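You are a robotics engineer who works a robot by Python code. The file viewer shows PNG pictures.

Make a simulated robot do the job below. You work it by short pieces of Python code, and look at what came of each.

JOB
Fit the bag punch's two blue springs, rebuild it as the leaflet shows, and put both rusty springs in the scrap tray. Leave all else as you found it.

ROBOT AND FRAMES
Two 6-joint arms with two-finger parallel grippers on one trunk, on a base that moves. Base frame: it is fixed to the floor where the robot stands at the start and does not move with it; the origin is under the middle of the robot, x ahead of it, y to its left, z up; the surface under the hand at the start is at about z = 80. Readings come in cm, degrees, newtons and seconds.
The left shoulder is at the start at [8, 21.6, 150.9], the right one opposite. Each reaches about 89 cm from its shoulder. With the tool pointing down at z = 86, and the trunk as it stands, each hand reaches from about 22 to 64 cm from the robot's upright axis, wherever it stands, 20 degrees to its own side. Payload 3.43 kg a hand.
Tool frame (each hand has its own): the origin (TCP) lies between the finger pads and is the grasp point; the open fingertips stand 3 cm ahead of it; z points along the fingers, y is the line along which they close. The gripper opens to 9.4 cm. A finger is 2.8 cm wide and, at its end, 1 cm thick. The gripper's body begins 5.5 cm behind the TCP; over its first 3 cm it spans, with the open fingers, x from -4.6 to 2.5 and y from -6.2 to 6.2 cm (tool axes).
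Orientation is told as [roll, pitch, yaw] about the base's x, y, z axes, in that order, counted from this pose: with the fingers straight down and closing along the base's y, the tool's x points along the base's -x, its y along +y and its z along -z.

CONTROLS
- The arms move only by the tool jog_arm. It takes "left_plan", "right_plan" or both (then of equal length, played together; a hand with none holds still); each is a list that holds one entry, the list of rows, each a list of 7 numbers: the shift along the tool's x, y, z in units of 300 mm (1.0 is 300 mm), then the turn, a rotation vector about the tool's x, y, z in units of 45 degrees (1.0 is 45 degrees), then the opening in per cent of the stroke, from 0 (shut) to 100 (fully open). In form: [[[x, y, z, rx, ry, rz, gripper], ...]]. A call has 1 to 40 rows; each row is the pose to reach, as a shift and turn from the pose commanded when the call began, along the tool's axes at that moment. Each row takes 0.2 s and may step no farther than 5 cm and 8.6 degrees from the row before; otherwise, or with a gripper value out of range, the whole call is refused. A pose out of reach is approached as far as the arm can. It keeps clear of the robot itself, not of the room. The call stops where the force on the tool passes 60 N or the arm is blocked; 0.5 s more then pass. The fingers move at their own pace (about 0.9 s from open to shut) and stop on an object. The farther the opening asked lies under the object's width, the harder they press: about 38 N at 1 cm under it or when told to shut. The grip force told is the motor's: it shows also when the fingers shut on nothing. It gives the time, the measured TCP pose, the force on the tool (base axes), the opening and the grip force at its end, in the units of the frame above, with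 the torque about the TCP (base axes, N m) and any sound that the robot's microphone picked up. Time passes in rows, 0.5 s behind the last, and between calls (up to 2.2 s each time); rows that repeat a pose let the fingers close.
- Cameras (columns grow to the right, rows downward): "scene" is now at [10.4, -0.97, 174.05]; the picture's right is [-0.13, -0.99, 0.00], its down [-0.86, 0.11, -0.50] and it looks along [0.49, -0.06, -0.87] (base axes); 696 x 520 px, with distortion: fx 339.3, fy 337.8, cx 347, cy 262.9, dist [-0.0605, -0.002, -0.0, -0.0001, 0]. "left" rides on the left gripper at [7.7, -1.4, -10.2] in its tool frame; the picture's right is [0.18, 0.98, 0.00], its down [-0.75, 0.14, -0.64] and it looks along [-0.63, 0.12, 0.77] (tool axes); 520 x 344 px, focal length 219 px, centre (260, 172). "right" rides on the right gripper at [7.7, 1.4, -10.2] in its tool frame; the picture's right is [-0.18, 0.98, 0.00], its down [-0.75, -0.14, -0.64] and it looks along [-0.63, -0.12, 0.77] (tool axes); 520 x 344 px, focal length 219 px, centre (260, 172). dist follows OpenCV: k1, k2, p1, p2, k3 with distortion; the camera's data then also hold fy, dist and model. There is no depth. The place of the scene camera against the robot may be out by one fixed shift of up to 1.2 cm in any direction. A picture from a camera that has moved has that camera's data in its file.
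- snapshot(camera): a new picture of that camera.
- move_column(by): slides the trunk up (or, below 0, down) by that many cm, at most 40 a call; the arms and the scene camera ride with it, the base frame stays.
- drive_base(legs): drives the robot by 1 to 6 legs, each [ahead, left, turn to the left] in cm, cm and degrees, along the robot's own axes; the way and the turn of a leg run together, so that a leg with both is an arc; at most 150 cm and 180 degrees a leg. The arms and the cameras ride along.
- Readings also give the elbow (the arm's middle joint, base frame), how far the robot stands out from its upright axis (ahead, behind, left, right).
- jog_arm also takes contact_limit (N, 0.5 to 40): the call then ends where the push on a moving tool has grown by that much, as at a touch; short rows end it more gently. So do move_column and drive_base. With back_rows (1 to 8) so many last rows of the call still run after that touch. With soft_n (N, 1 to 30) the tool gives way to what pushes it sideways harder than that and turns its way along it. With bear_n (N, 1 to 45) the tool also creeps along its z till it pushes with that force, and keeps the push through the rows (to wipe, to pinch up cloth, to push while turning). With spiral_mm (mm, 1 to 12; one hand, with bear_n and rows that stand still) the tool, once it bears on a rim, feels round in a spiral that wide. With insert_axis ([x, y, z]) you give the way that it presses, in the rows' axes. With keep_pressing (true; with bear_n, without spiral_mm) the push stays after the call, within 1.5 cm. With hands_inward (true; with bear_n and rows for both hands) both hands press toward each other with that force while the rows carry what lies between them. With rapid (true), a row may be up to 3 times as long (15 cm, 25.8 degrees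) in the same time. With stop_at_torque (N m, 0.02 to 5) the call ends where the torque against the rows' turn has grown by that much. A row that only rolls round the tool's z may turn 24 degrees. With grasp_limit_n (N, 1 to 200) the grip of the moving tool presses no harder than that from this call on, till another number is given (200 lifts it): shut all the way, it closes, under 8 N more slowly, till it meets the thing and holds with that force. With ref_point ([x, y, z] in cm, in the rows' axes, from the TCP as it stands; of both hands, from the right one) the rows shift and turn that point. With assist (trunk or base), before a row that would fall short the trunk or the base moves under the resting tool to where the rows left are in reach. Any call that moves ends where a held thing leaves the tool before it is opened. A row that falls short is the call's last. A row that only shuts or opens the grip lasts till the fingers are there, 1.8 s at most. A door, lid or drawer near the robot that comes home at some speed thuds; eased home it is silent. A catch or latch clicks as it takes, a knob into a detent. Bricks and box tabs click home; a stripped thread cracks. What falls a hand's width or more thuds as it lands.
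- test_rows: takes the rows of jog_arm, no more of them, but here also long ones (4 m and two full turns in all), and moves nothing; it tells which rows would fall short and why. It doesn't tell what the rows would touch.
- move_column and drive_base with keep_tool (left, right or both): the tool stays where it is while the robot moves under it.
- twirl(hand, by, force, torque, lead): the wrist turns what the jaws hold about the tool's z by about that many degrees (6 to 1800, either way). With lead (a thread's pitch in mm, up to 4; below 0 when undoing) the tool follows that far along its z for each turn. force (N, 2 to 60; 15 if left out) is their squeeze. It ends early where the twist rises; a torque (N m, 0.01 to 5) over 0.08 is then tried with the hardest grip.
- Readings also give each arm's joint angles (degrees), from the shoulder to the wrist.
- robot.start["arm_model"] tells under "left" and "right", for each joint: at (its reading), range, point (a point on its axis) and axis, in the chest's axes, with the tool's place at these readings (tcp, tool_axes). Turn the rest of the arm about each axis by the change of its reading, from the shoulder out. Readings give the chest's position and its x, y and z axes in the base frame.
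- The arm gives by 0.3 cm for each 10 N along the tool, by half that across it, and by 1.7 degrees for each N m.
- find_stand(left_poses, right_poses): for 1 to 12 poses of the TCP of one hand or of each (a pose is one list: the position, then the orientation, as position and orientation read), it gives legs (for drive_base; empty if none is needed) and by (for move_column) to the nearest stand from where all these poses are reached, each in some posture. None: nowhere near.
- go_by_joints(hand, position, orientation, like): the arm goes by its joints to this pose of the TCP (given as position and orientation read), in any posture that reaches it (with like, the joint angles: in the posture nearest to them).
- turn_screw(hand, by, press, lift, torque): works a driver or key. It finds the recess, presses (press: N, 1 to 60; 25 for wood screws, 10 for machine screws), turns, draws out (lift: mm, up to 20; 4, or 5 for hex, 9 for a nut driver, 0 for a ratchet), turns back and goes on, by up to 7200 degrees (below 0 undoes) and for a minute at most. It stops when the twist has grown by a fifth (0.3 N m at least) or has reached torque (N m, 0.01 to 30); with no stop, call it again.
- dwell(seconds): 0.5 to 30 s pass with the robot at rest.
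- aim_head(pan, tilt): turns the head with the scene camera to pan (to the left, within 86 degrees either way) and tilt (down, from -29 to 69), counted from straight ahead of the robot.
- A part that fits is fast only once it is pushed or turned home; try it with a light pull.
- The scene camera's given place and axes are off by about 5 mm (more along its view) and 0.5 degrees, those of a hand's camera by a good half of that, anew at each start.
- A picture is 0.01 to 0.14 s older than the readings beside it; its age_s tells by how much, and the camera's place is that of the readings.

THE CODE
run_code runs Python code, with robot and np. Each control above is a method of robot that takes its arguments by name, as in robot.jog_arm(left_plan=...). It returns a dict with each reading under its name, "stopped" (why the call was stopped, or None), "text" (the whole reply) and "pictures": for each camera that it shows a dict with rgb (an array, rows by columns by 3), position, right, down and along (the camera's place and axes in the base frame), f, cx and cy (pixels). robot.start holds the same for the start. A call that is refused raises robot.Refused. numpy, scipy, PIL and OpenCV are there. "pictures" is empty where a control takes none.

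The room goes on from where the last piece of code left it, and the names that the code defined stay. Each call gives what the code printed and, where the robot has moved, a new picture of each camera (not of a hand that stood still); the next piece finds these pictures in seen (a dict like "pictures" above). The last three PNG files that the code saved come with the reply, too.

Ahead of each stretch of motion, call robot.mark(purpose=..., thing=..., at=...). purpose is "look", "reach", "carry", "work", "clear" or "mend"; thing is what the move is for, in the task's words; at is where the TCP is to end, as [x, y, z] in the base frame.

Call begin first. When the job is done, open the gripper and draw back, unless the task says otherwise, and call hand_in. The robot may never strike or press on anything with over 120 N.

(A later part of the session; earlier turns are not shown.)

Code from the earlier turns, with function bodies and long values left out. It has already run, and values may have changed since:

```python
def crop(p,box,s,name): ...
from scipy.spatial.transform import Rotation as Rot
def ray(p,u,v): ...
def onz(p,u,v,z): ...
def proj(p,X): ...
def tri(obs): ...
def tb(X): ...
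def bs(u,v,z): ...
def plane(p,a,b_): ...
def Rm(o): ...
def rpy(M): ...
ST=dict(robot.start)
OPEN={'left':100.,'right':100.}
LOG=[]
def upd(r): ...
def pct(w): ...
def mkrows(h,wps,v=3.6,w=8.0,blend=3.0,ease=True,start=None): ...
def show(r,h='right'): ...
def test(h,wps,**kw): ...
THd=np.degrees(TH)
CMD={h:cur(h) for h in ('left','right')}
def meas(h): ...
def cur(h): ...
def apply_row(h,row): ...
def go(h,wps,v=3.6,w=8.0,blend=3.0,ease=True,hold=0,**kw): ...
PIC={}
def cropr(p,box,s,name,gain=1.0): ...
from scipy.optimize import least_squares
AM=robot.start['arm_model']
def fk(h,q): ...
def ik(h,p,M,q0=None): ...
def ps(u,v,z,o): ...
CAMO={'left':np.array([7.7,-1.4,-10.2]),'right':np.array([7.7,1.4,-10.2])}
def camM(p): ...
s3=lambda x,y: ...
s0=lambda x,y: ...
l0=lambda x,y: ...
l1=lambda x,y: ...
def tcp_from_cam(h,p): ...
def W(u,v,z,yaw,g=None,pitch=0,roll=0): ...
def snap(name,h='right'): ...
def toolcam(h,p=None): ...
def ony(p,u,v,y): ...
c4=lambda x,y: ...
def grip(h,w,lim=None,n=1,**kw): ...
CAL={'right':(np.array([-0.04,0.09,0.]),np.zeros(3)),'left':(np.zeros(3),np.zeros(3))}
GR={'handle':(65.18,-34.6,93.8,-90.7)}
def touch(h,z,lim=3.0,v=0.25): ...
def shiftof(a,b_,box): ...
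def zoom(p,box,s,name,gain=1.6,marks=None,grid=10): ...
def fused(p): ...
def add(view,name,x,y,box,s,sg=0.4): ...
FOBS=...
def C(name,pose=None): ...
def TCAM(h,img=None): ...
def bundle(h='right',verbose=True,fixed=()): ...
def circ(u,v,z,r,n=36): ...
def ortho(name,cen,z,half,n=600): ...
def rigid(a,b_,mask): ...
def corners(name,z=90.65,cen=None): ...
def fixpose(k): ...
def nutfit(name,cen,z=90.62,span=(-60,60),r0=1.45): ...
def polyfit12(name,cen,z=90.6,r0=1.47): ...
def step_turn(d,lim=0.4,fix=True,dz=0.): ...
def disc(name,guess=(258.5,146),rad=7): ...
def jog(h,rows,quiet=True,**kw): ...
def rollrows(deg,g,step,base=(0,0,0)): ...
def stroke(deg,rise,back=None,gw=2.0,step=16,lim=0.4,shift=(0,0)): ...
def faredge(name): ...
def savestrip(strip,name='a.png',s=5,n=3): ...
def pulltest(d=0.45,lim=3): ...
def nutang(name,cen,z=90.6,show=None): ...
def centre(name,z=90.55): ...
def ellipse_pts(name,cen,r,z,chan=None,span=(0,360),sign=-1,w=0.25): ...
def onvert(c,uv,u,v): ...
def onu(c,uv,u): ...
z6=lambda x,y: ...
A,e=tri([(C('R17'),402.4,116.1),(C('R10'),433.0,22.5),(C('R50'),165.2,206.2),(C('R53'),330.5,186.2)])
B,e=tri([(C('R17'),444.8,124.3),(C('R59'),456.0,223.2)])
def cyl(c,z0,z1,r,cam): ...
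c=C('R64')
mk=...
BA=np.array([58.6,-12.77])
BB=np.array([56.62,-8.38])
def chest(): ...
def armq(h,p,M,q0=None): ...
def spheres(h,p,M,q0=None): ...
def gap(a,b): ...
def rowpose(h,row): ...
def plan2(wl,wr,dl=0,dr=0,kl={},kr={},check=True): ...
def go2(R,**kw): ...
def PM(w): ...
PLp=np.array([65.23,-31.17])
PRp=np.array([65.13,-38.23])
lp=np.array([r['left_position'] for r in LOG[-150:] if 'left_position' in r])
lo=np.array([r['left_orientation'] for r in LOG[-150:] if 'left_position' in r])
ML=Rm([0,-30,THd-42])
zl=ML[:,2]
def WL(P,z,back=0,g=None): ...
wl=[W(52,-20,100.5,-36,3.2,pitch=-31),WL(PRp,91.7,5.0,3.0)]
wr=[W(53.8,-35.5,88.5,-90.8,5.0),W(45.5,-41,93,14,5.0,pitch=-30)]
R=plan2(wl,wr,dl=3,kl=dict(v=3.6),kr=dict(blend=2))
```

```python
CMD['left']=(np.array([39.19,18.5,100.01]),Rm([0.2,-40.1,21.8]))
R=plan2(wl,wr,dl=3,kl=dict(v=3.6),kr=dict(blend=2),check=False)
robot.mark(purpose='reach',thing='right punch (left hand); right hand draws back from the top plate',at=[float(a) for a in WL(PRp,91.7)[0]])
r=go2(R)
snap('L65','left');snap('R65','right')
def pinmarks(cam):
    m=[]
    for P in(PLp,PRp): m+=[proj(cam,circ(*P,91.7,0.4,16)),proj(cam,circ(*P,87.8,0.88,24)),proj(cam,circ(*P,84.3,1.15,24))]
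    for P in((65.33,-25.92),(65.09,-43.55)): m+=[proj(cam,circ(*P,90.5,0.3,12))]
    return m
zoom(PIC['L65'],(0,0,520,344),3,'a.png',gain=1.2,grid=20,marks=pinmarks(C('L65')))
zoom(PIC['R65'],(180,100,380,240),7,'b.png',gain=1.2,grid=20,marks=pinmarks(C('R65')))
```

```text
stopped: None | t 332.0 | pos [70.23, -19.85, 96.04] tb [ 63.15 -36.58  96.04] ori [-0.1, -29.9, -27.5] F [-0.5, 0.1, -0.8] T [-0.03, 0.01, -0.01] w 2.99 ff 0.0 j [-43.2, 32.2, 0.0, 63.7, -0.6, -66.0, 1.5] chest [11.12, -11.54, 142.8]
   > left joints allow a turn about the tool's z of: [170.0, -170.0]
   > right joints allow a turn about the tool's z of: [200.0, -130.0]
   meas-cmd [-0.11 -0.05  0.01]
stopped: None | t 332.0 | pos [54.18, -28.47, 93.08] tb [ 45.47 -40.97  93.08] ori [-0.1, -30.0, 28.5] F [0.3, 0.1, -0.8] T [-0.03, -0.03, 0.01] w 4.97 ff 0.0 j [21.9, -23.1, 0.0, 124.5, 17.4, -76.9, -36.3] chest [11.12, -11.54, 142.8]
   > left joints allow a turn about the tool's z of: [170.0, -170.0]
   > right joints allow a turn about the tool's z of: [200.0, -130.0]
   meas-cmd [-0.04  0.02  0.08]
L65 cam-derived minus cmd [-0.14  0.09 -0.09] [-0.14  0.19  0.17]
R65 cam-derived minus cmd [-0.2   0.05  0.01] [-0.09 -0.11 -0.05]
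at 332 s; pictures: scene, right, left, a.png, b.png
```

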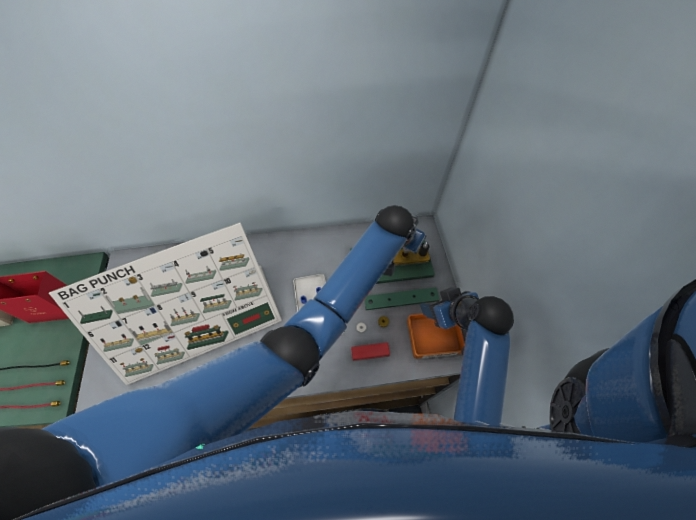

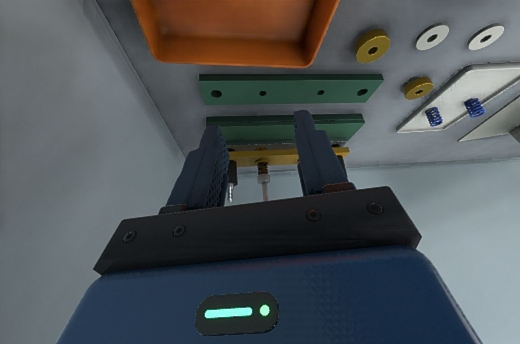

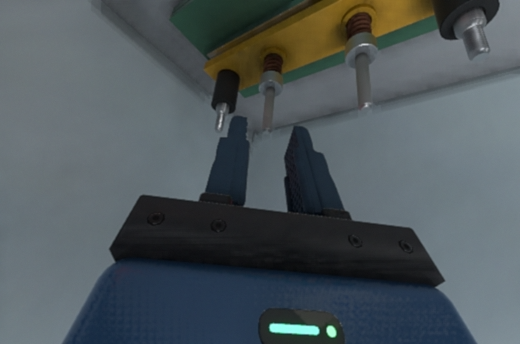

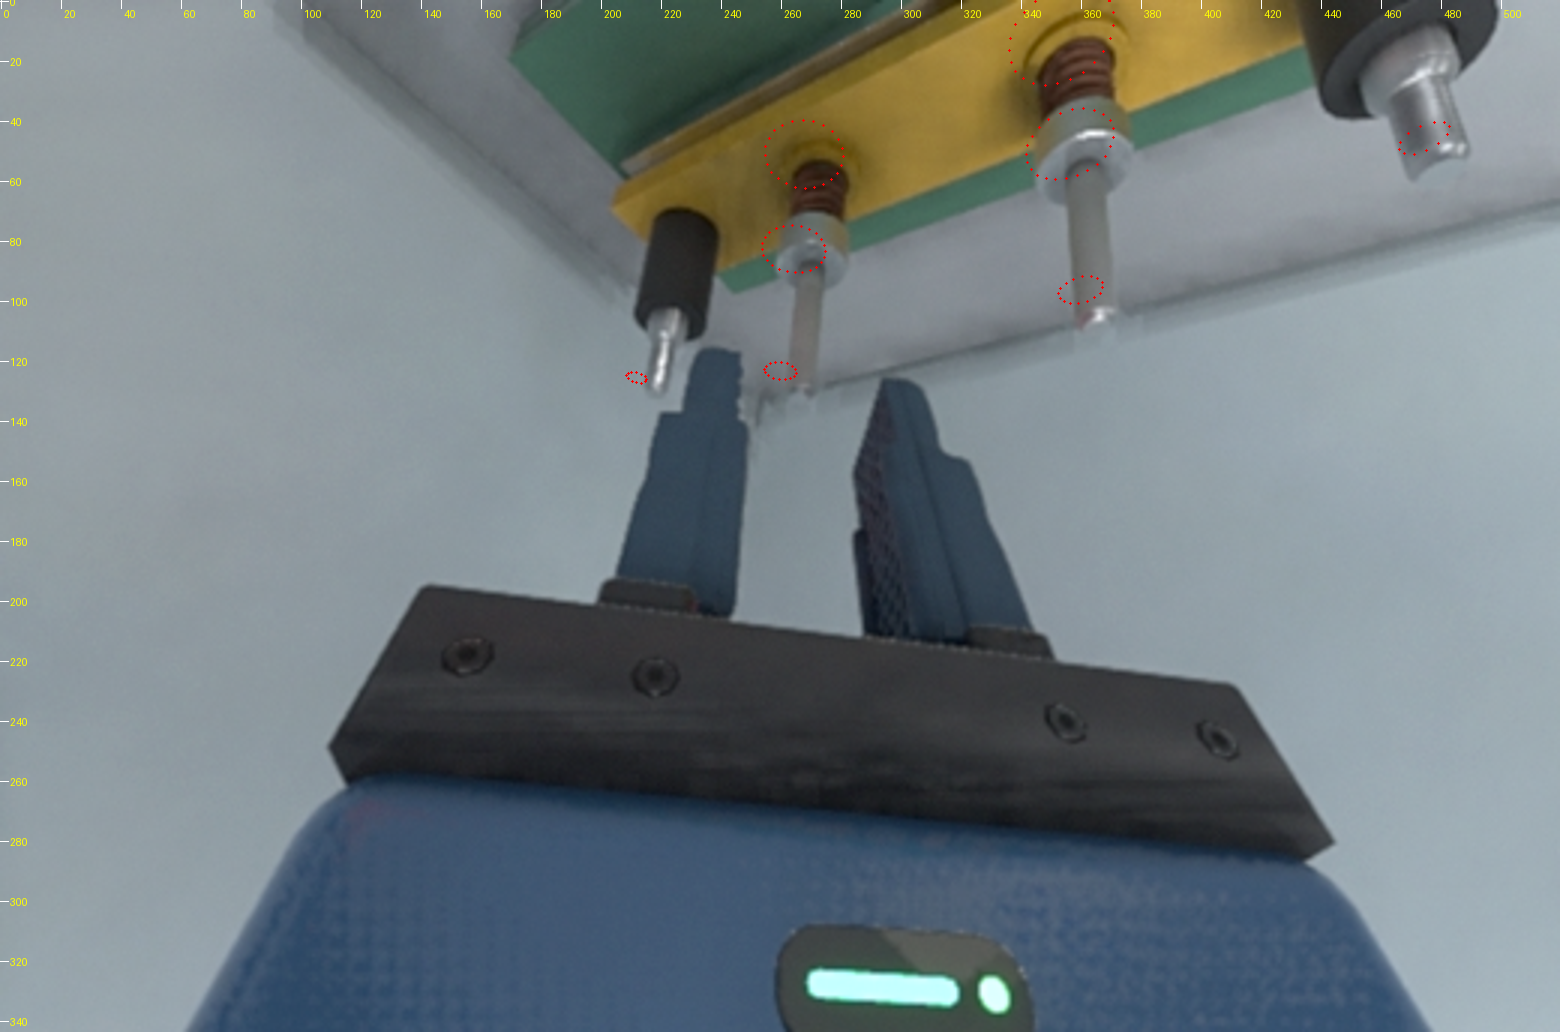

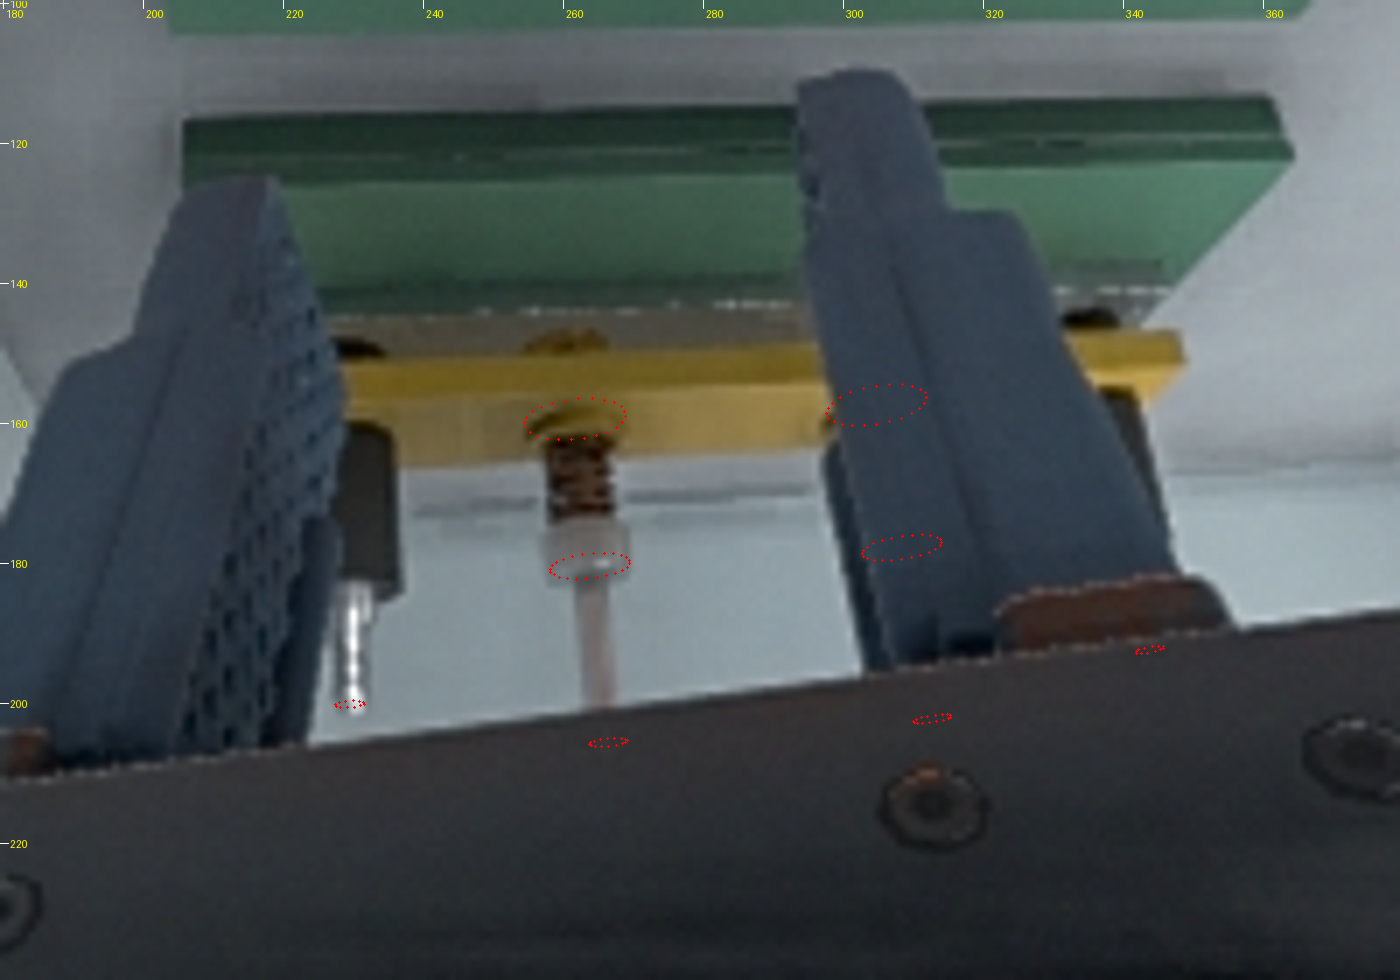

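```python
print(FOBS)
zoom(PIC['L65'],(195,30,315,150),10,'a.png',gain=1.2,grid=10)
zoom(PIC['L65'],(330,0,510,120),8,'b.png',gain=1.2,grid=10)
zoom(PIC['L65'],(100,180,460,300),4,'c.png',gain=2.2,grid=20)
```

```text
{'right': [(211.1, 125.9, 1, -3.0), (222.5, 157.5, -1, -3.0), (301.9, 110.1, 1, 3.0), (187.94444444444446, 129.72222222222223, 1, -4.71), (201.5, 160.05555555555554, -1, -4.71), (327.72222222222223, 105.05555555555556, 1, 4.71), (327.27777777777777, 141.16666666666666, -1, 4.71), (225.125, 123.25, 1, -1.98), (285.5, 112.875, 1, 1.98)], 'left': []}
at 332 s; pictures: a.png, b.png, c.png
```

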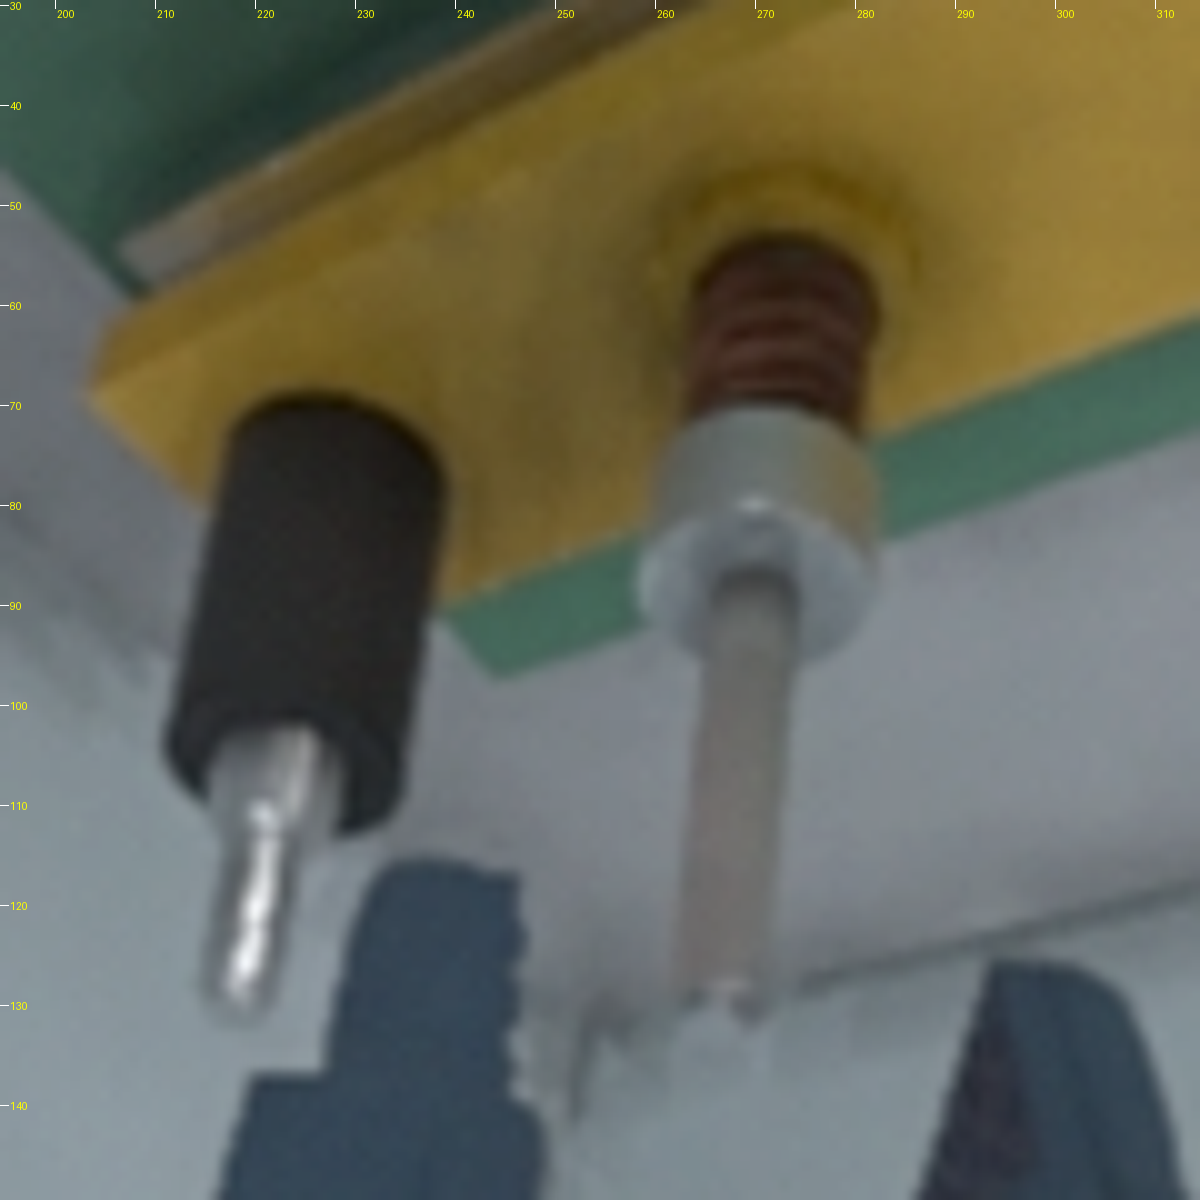

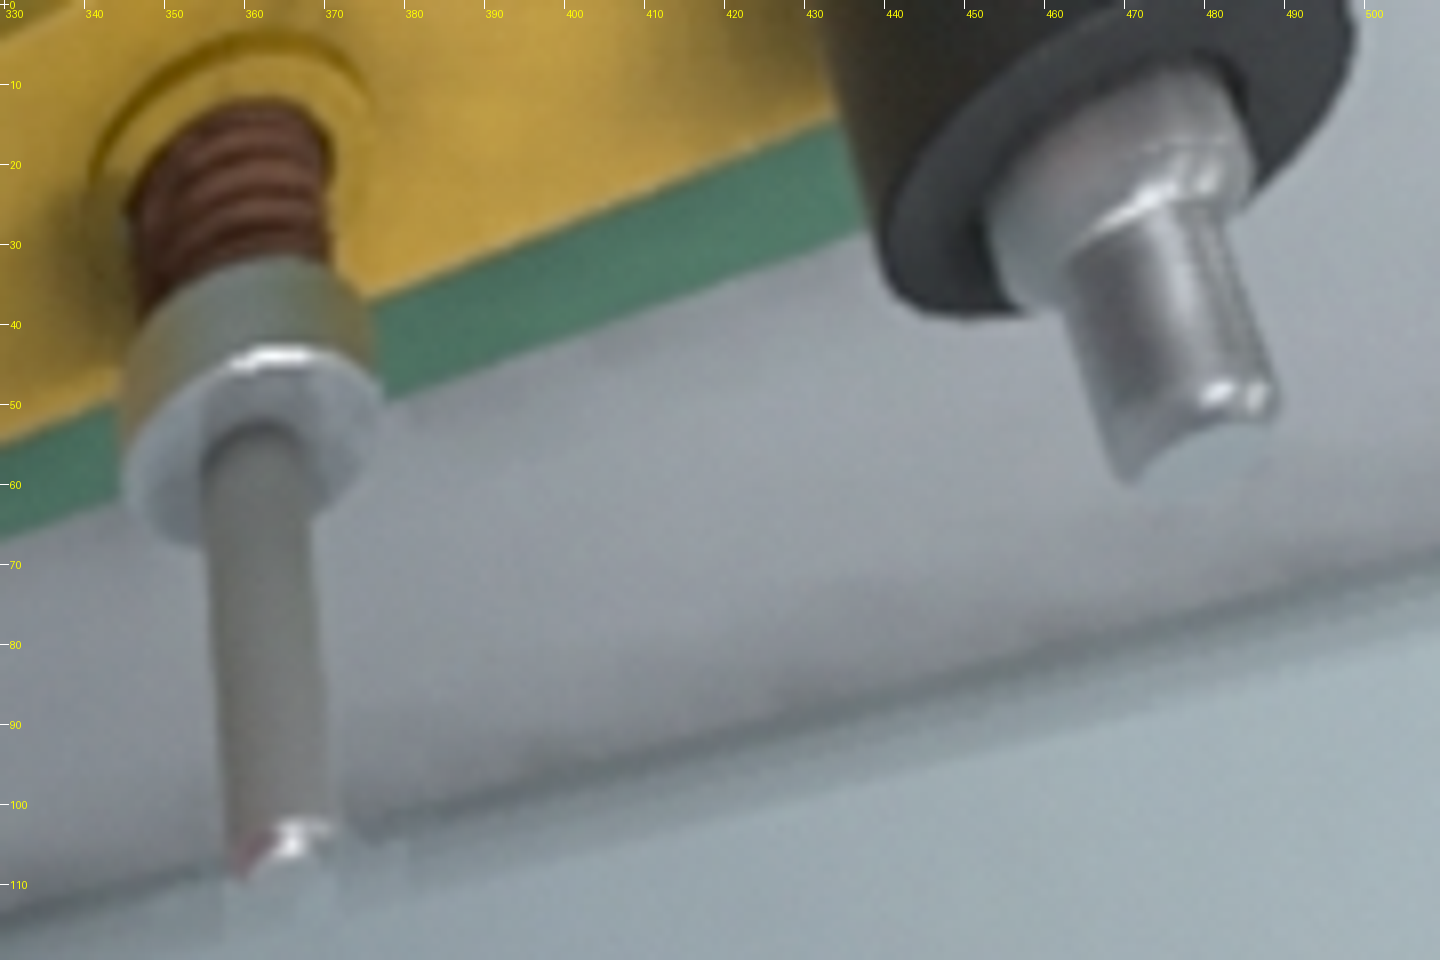

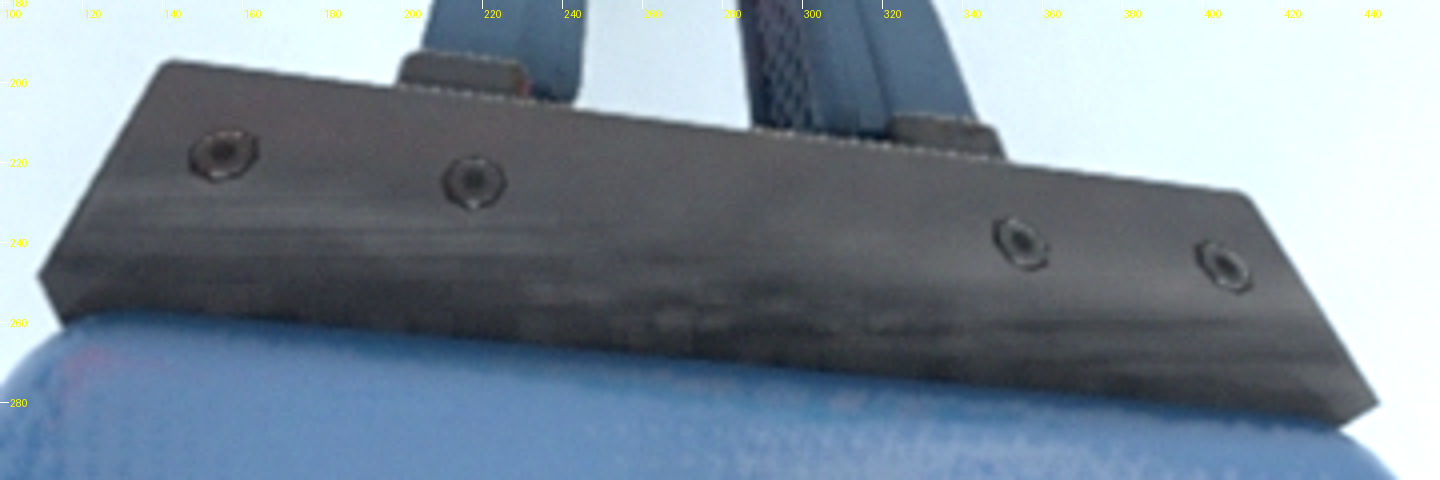

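```python
RS=[(128.8,236.2),(178.5,230.2),(312.8,214.8),(374.5,207.5),(92.5,268.2),(421.2,236.5)]
LS=[(155.3,218.0),(218.0,225.0),(355.0,240.3),(405.5,246.0),(109,248),(444.5,280.3)]
tcR=TCAM('right')
def onx(cam,u,v,x): o,d=ray(cam,u,v);return o+d*(x-o[0])/d[0]
print([onx(tcR,*q,2.5).round(2).tolist() for q in RS])
tipR=[onz(tcR,225.125,123.25,3.0),onz(tcR,285.5,112.875,3.0)];print(tipR)
tx=(tipR[0][0]+tipR[1][0])/2
WOL=[('L65',(*PRp,None),(270.5,88.3),.5),('L65',(*PLp,None),(361.1,55.8),.5),('L65',(65.33,-25.92,90.6),(480.1,57.0),1.5),('L65',(65.09,-43.55,90.6),(218.2,130.3),.8),('L65',(*PRp,91.85),(266.7,133),1.),('L65',(*PLp,91.85),(365.4,110.1),1.3)]
def fitleft():
    views=sorted({o[0] for o in WOL});base={v:fused(PIC[v]) for v in views}
    def f(x,ret=False):
        CAL['left']=(x[:3].copy(),x[3:6].copy());tc=TCAM('left')
        poses={v:(base[v][0]+x[10+6*i:13+6*i],Rot.from_rotvec(x[13+6*i:16+6*i],degrees=True).as_matrix()@base[v][1]) for i,v in enumerate(views)}
        e=[(proj(tc,onx(tcR,*a,2.5+(x[6] if i<4 else x[7])))[0]-b)/0.7 for i,(a,b) in enumerate(zip(RS,LS))]
        e+=[(proj(tc,[tx,y,3.0])[0]-q)/0.5 for y,q in((-1.495,(246.5,116.8)),(1.495,(293.7,125.7)))]
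        e+=[(proj(C(o[0],poses[o[0]]),bs(o[1][0],o[1][1],87.75+x[8] if o[1][2] is None else o[1][2]))[0]-o[2])/o[3] for o in WOL]
        if ret: return poses,np.array(e)
        return np.r_[np.ravel(e),x[:3]/0.25,x[3:6]/0.4,x[6]/.1,x[7]/.1,x[8]/.15,x[9],x[10:]/np.tile([.1,.1,.1,.15,.15,.15],len(views))]
    s=least_squares(f,np.zeros(10+6*len(views)));poses,e=f(s.x,True);print(s.x.round(2),2*s.cost);print(e.round(1).tolist())
    for v in views: PIC[v]['adj']=poses[v];print(v,'adj-cmd',poses[v][0]-PIC[v]['cmd'][0],Rot.from_matrix(poses[v][1]@PIC[v]['cmd'][1].T).as_rotvec(degrees=True))
    return poses
ps=fitleft()
t,M=ps['L65'];print('pin top in tool',M.T@(bs(*PRp,91.7)-t),'collar',M.T@(bs(*PRp,87.8)-t))
zoom(PIC['L65'],(160,0,520,200),4,'a.png',gain=1.2,grid=20,marks=pinmarks(C('L65')))
```

```text
[[2.5, -3.77, -6.25], [2.5, -2.04, -6.24], [2.5, 2.15, -6.26], [2.5, 3.87, -6.26], [2.5, -4.43, -7.25], [2.5, 4.57, -7.28]]
[array([ 1.37, -2.03,  3.  ]), array([1.35, 2.04, 3.  ])]
[ 0.13 -0.41  0.14  0.19 -0.19  0.22 -0.04 -0.11 -0.03 -0.   -0.29  0.06 -0.13 -0.04  0.05  0.01] 49.32617124855348
[[0.3, -0.3], [0.0, -0.5], [-0.2, 0.2], [0.2, 0.1], [0.2, -0.2], [0.1, 0.8], [1.9, 1.7], [-2.9, -0.9], [-0.9, 0.2], [1.0, -0.3], [0.1, 0.9], [-0.5, 1.6], [-0.9, -1.8], [0.5, -2.4]]
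L65 adj-cmd [-0.36  0.07 -0.15] [-0.11  0.18  0.14]
pin top in tool [-0.39  0.11  5.04] collar [1.56 0.12 8.43]
at 332 s; pictures: a.png
```

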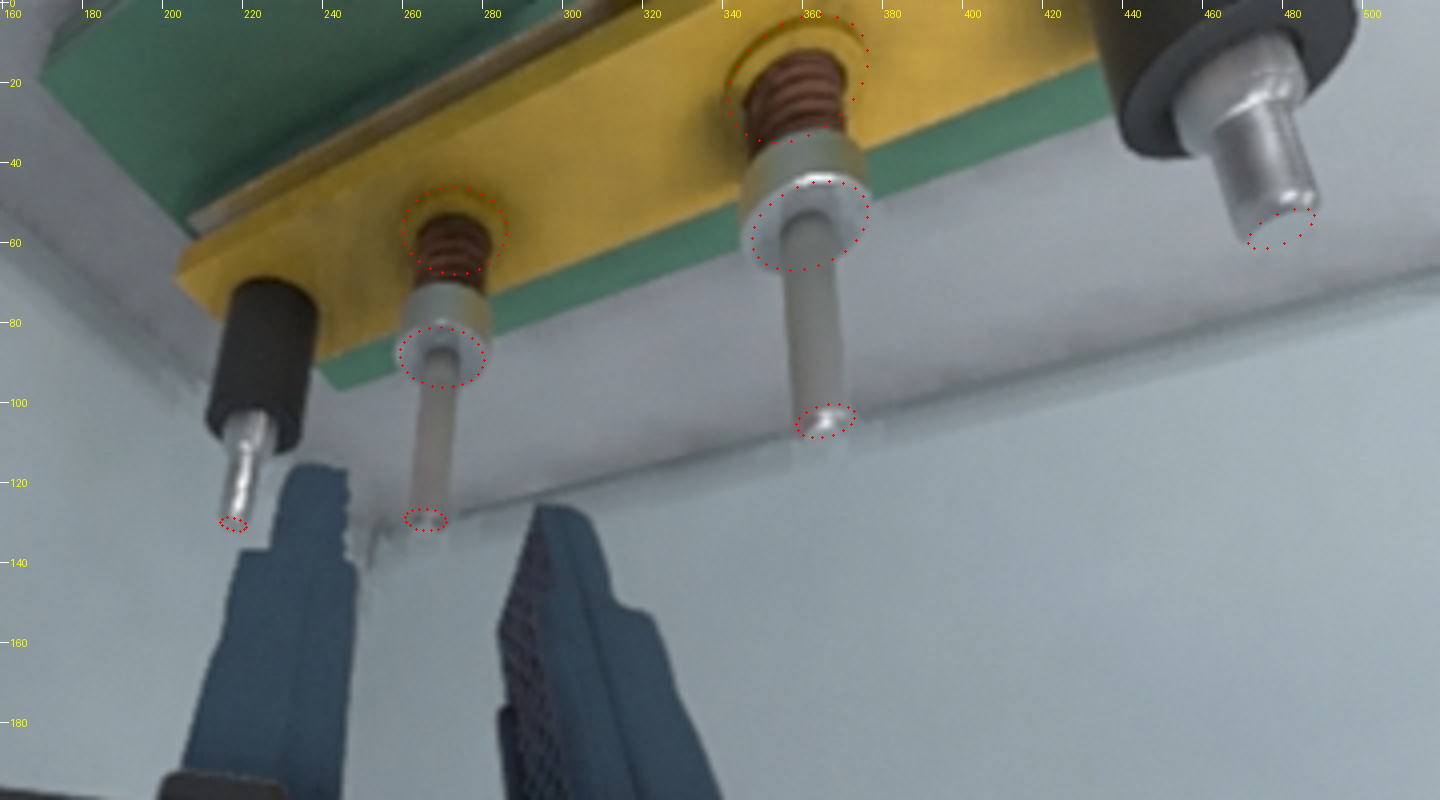

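```python
OFFL=np.array([0.33,-0.06,0.12])
def WL(P,z,back=0,g=None,d=(0,0,0)): 
    w=W(P[0],P[1],z,-42,g,pitch=-30);return (w[0]-back*zl+OFFL+np.array(d),w[1],w[2])
r=go('left',[WL(PRp,91.7,0,2.0)],v=1.8)
snap('L66','left');snap('R66','right')
p=PIC['L66'];t,M=fused(p)
zoom(p,(190,40,370,220),6,'a.png',gain=1.3,grid=10,marks=pinmarks(C(p,(p['cmd'][0]-OFFL,M))))
zoom(PIC['R66'],(210,140,320,215),10,'b.png',gain=1.2,grid=10)
```

```text
stopped: None | t 333.9 | pos [72.91, -21.0, 91.8] tb [ 65.46 -38.36  91.8 ] ori [-0.1, -29.9, -27.4] F [0.3, 0.7, 0.3] T [-0.02, 0.0, 0.01] w 2.02 ff 0.0 j [-43.0, 40.6, 0.0, 41.2, -0.6, -52.1, 1.5] chest [11.14, -11.55, 142.8]
   > left joints allow a turn about the tool's z of: [170.0, -170.0]
   meas-cmd [ 0.03  0.02 -0.02] [-0.03  0.13  0.25]
L66 cam-derived minus cmd [-0.08 -0.03 -0.05] [0.04 0.41 0.13]
R66 cam-derived minus cmd [-0.18  0.04 -0.  ] [-0.08 -0.1  -0.06]
at 334 s; pictures: scene, left, a.png, b.png
```

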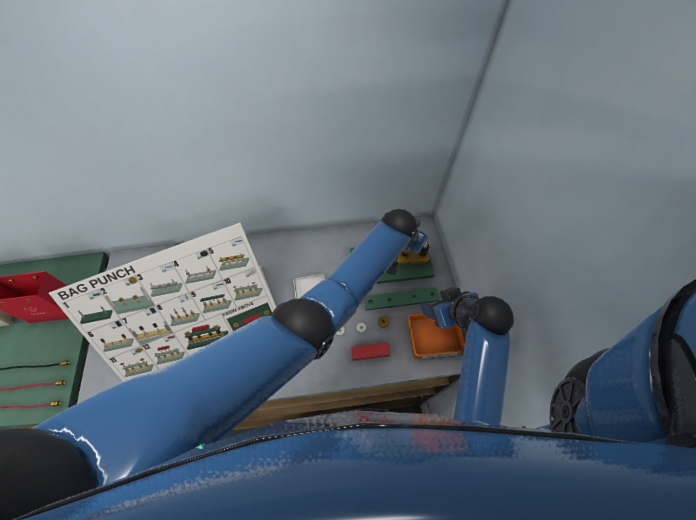

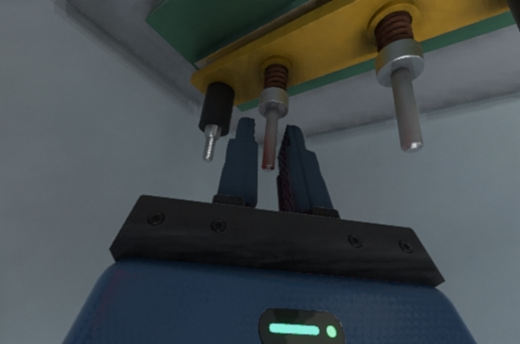

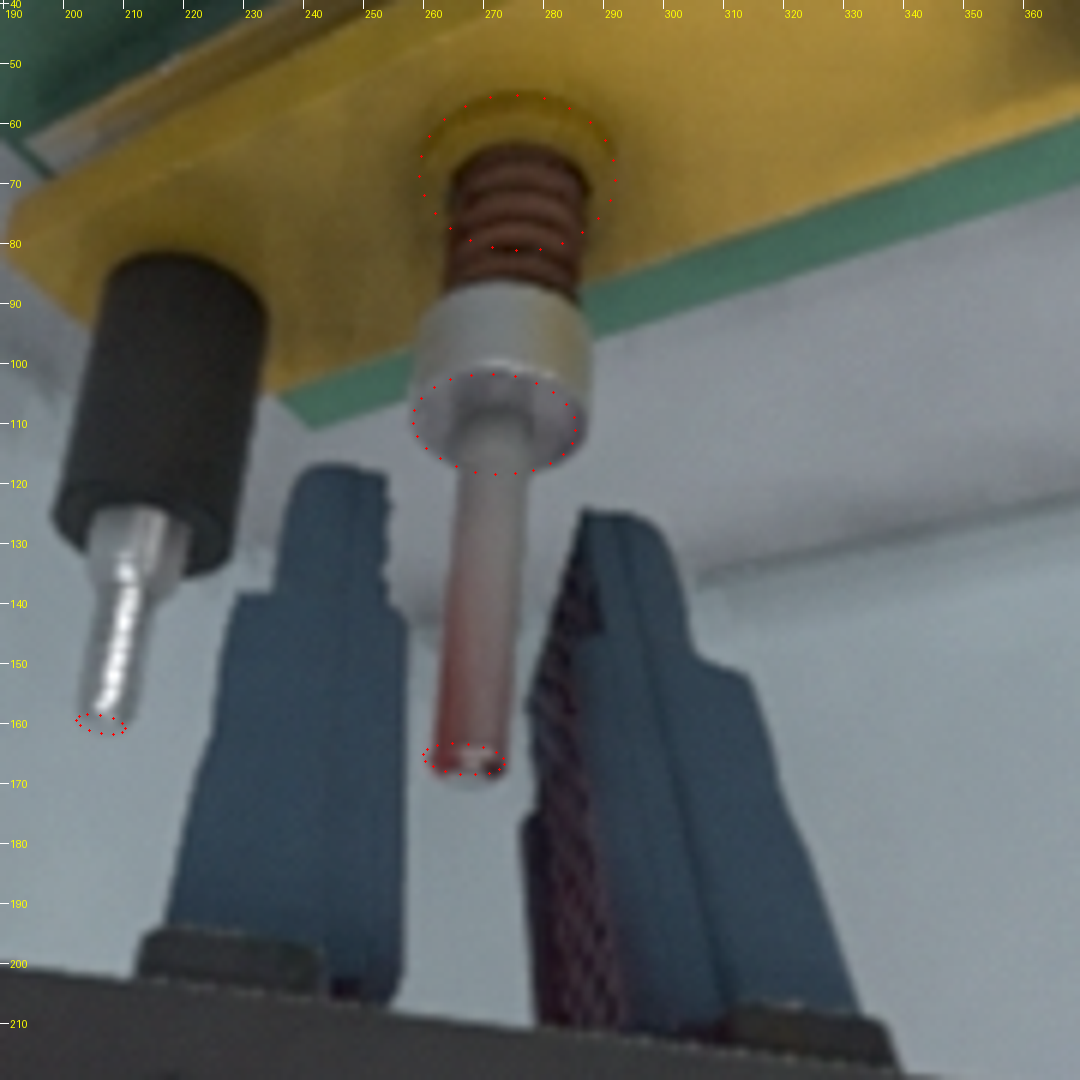

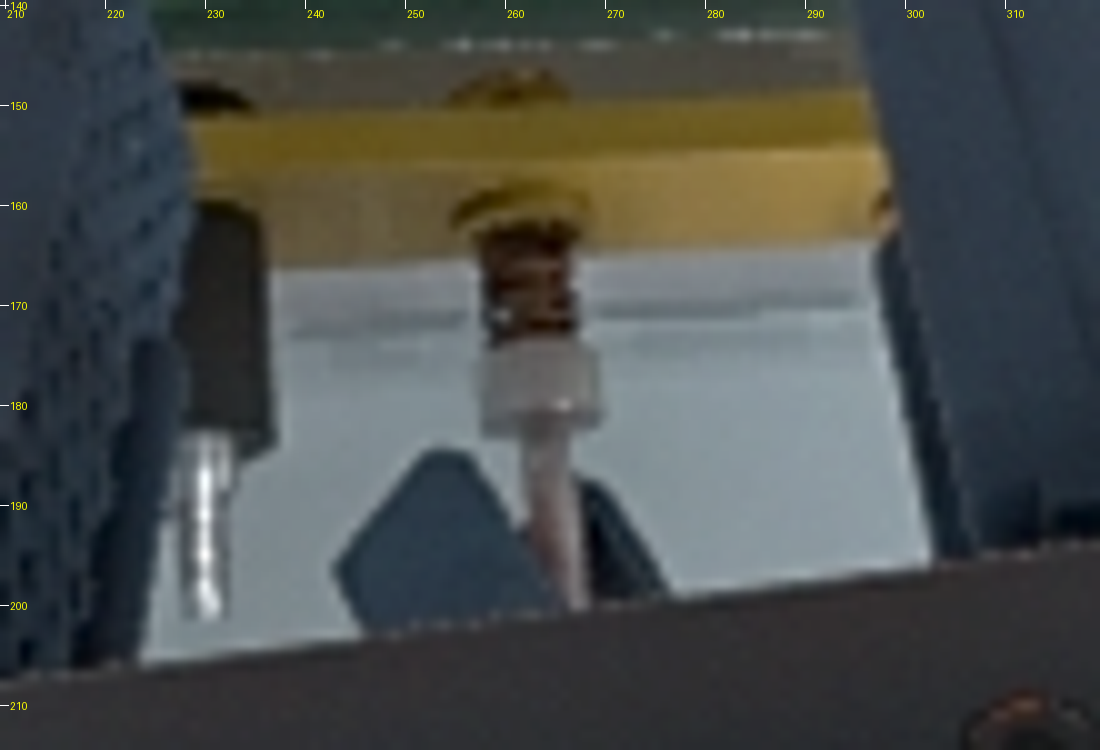

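```python
tcL=TCAM('left')
print(onx(tcL,267.5,166.2,0.0),onx(tcL,271.5,121,1.6), onz(tcL,253.5,118,3.0),onz(tcL,286.3,124.5,3.0))
r=jog('left',[[0,0.08/30,0,0,0,0,pct(1.6)],[0,0.08/30,0,0,0,0,pct(0.15)]],quiet=False)
GR['punchR']=CMD['left']
snap('L67','left');snap('R67','right')
zoom(PIC['L67'],(190,40,370,220),6,'a.png',gain=1.3,grid=10)
zoom(PIC['R67'],(210,140,320,215),10,'b.png',gain=1.2,grid=10)
```

```text
[ 0.    0.04 -0.  ] [1.6  0.03 2.61] [ 1.4  -1.11  3.  ] [1.34 1.1  3.  ]
stopped: None | t 334.7 | pos [72.88, -21.01, 91.69] tb [ 65.43 -38.36  91.69] ori [-0.1, -30.1, -27.5] F [-0.4, 0.4, -0.1] T [-0.04, 0.0, 0.0] w 0.71 ff 37.7 j [-43.0, 40.4, 0.0, 41.5, -0.8, -51.9, 1.5] chest [11.13, -11.56, 142.8]
   > left joints allow a turn about the tool's z of: [170.0, -170.0]
L67 cam-derived minus cmd [-0.13 -0.04 -0.19] [-0.03  0.01  0.25]
R67 cam-derived minus cmd [-0.18  0.03 -0.  ] [-0.08 -0.1  -0.06]
at 335 s; pictures: scene, left, a.png, b.png
```

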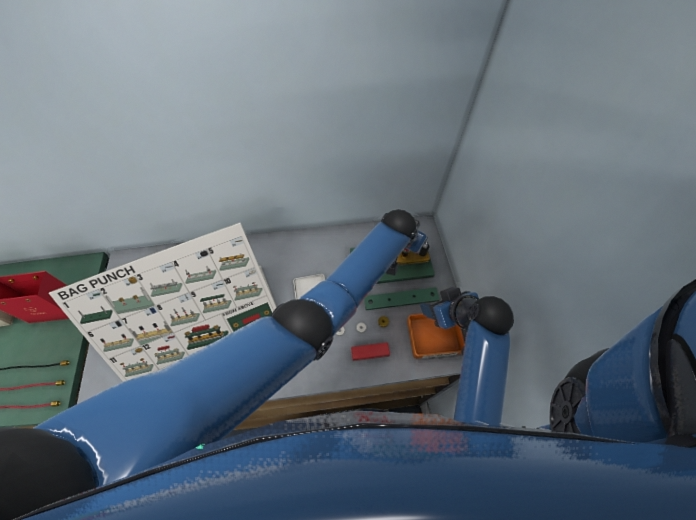

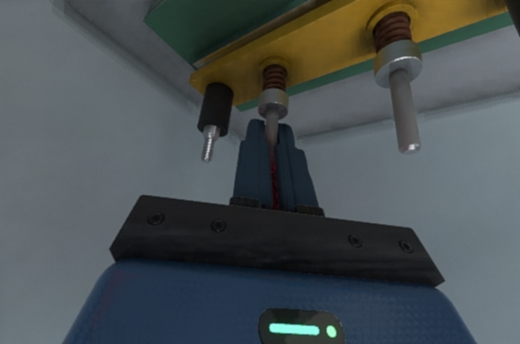

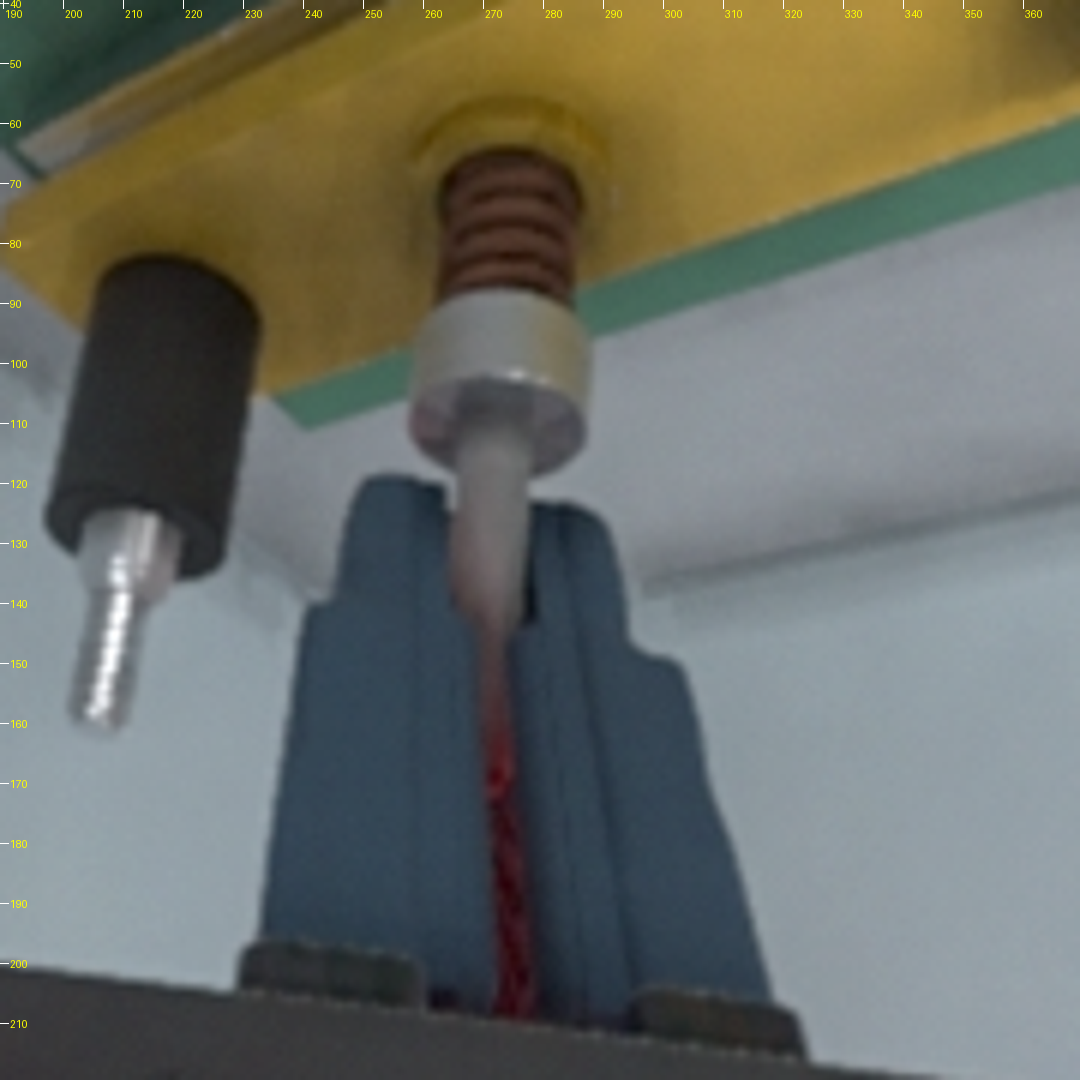

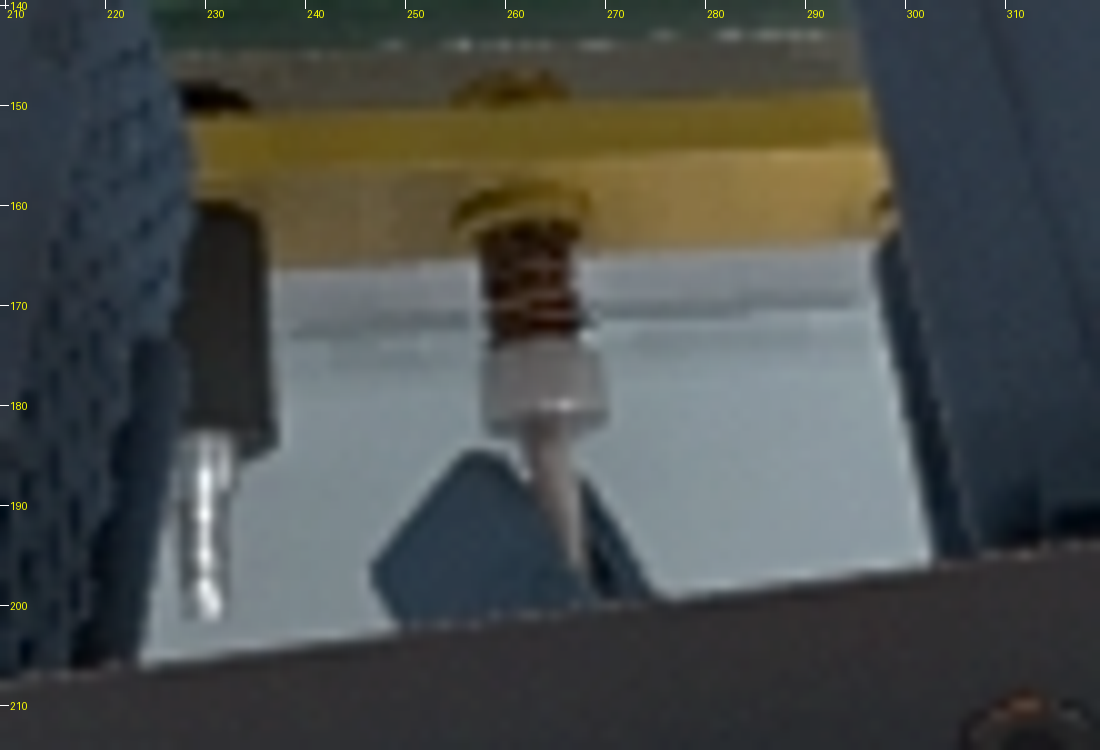

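```python
p0=CMD['left'][0].copy()
robot.mark(purpose='carry',thing='right punch, up out of its spring',at=[float(a) for a in p0+[0,0,5.6]])
r=go('left',[(p0+[0,0,5.6],None,None)],v=1.0,contact_limit=10)
snap('L68','left');snap('R68','right')
zoom(PIC['L68'],(190,0,370,180),6,'a.png',gain=1.3,grid=10)
zoom(PIC['R68'],(210,140,320,215),10,'b.png',gain=1.2,grid=10)
```

```text
stopped: None | t 337.6 | pos [72.82, -20.88, 97.38] tb [ 65.41 -38.22  97.38] ori [-0.1, -30.1, -27.5] F [-0.2, 0.1, -1.3] T [0.0, 0.0, 0.01] w 0.71 ff 37.9 j [-43.0, 38.1, 0.0, 55.8, -0.7, -63.9, 1.4] chest [11.15, -11.55, 142.8]
   > left joints allow a turn about the tool's z of: [170.0, -170.0]
   meas-cmd [-0.1   0.07 -0.04] [-0.12 -0.05  0.15]
L68 cam-derived minus cmd [-0.1  -0.02 -0.12] [ 0.   -0.03  0.23]
R68 cam-derived minus cmd [-0.18  0.04 -0.  ] [-0.08 -0.09 -0.06]
at 338 s; pictures: scene, left, a.png, b.png
```

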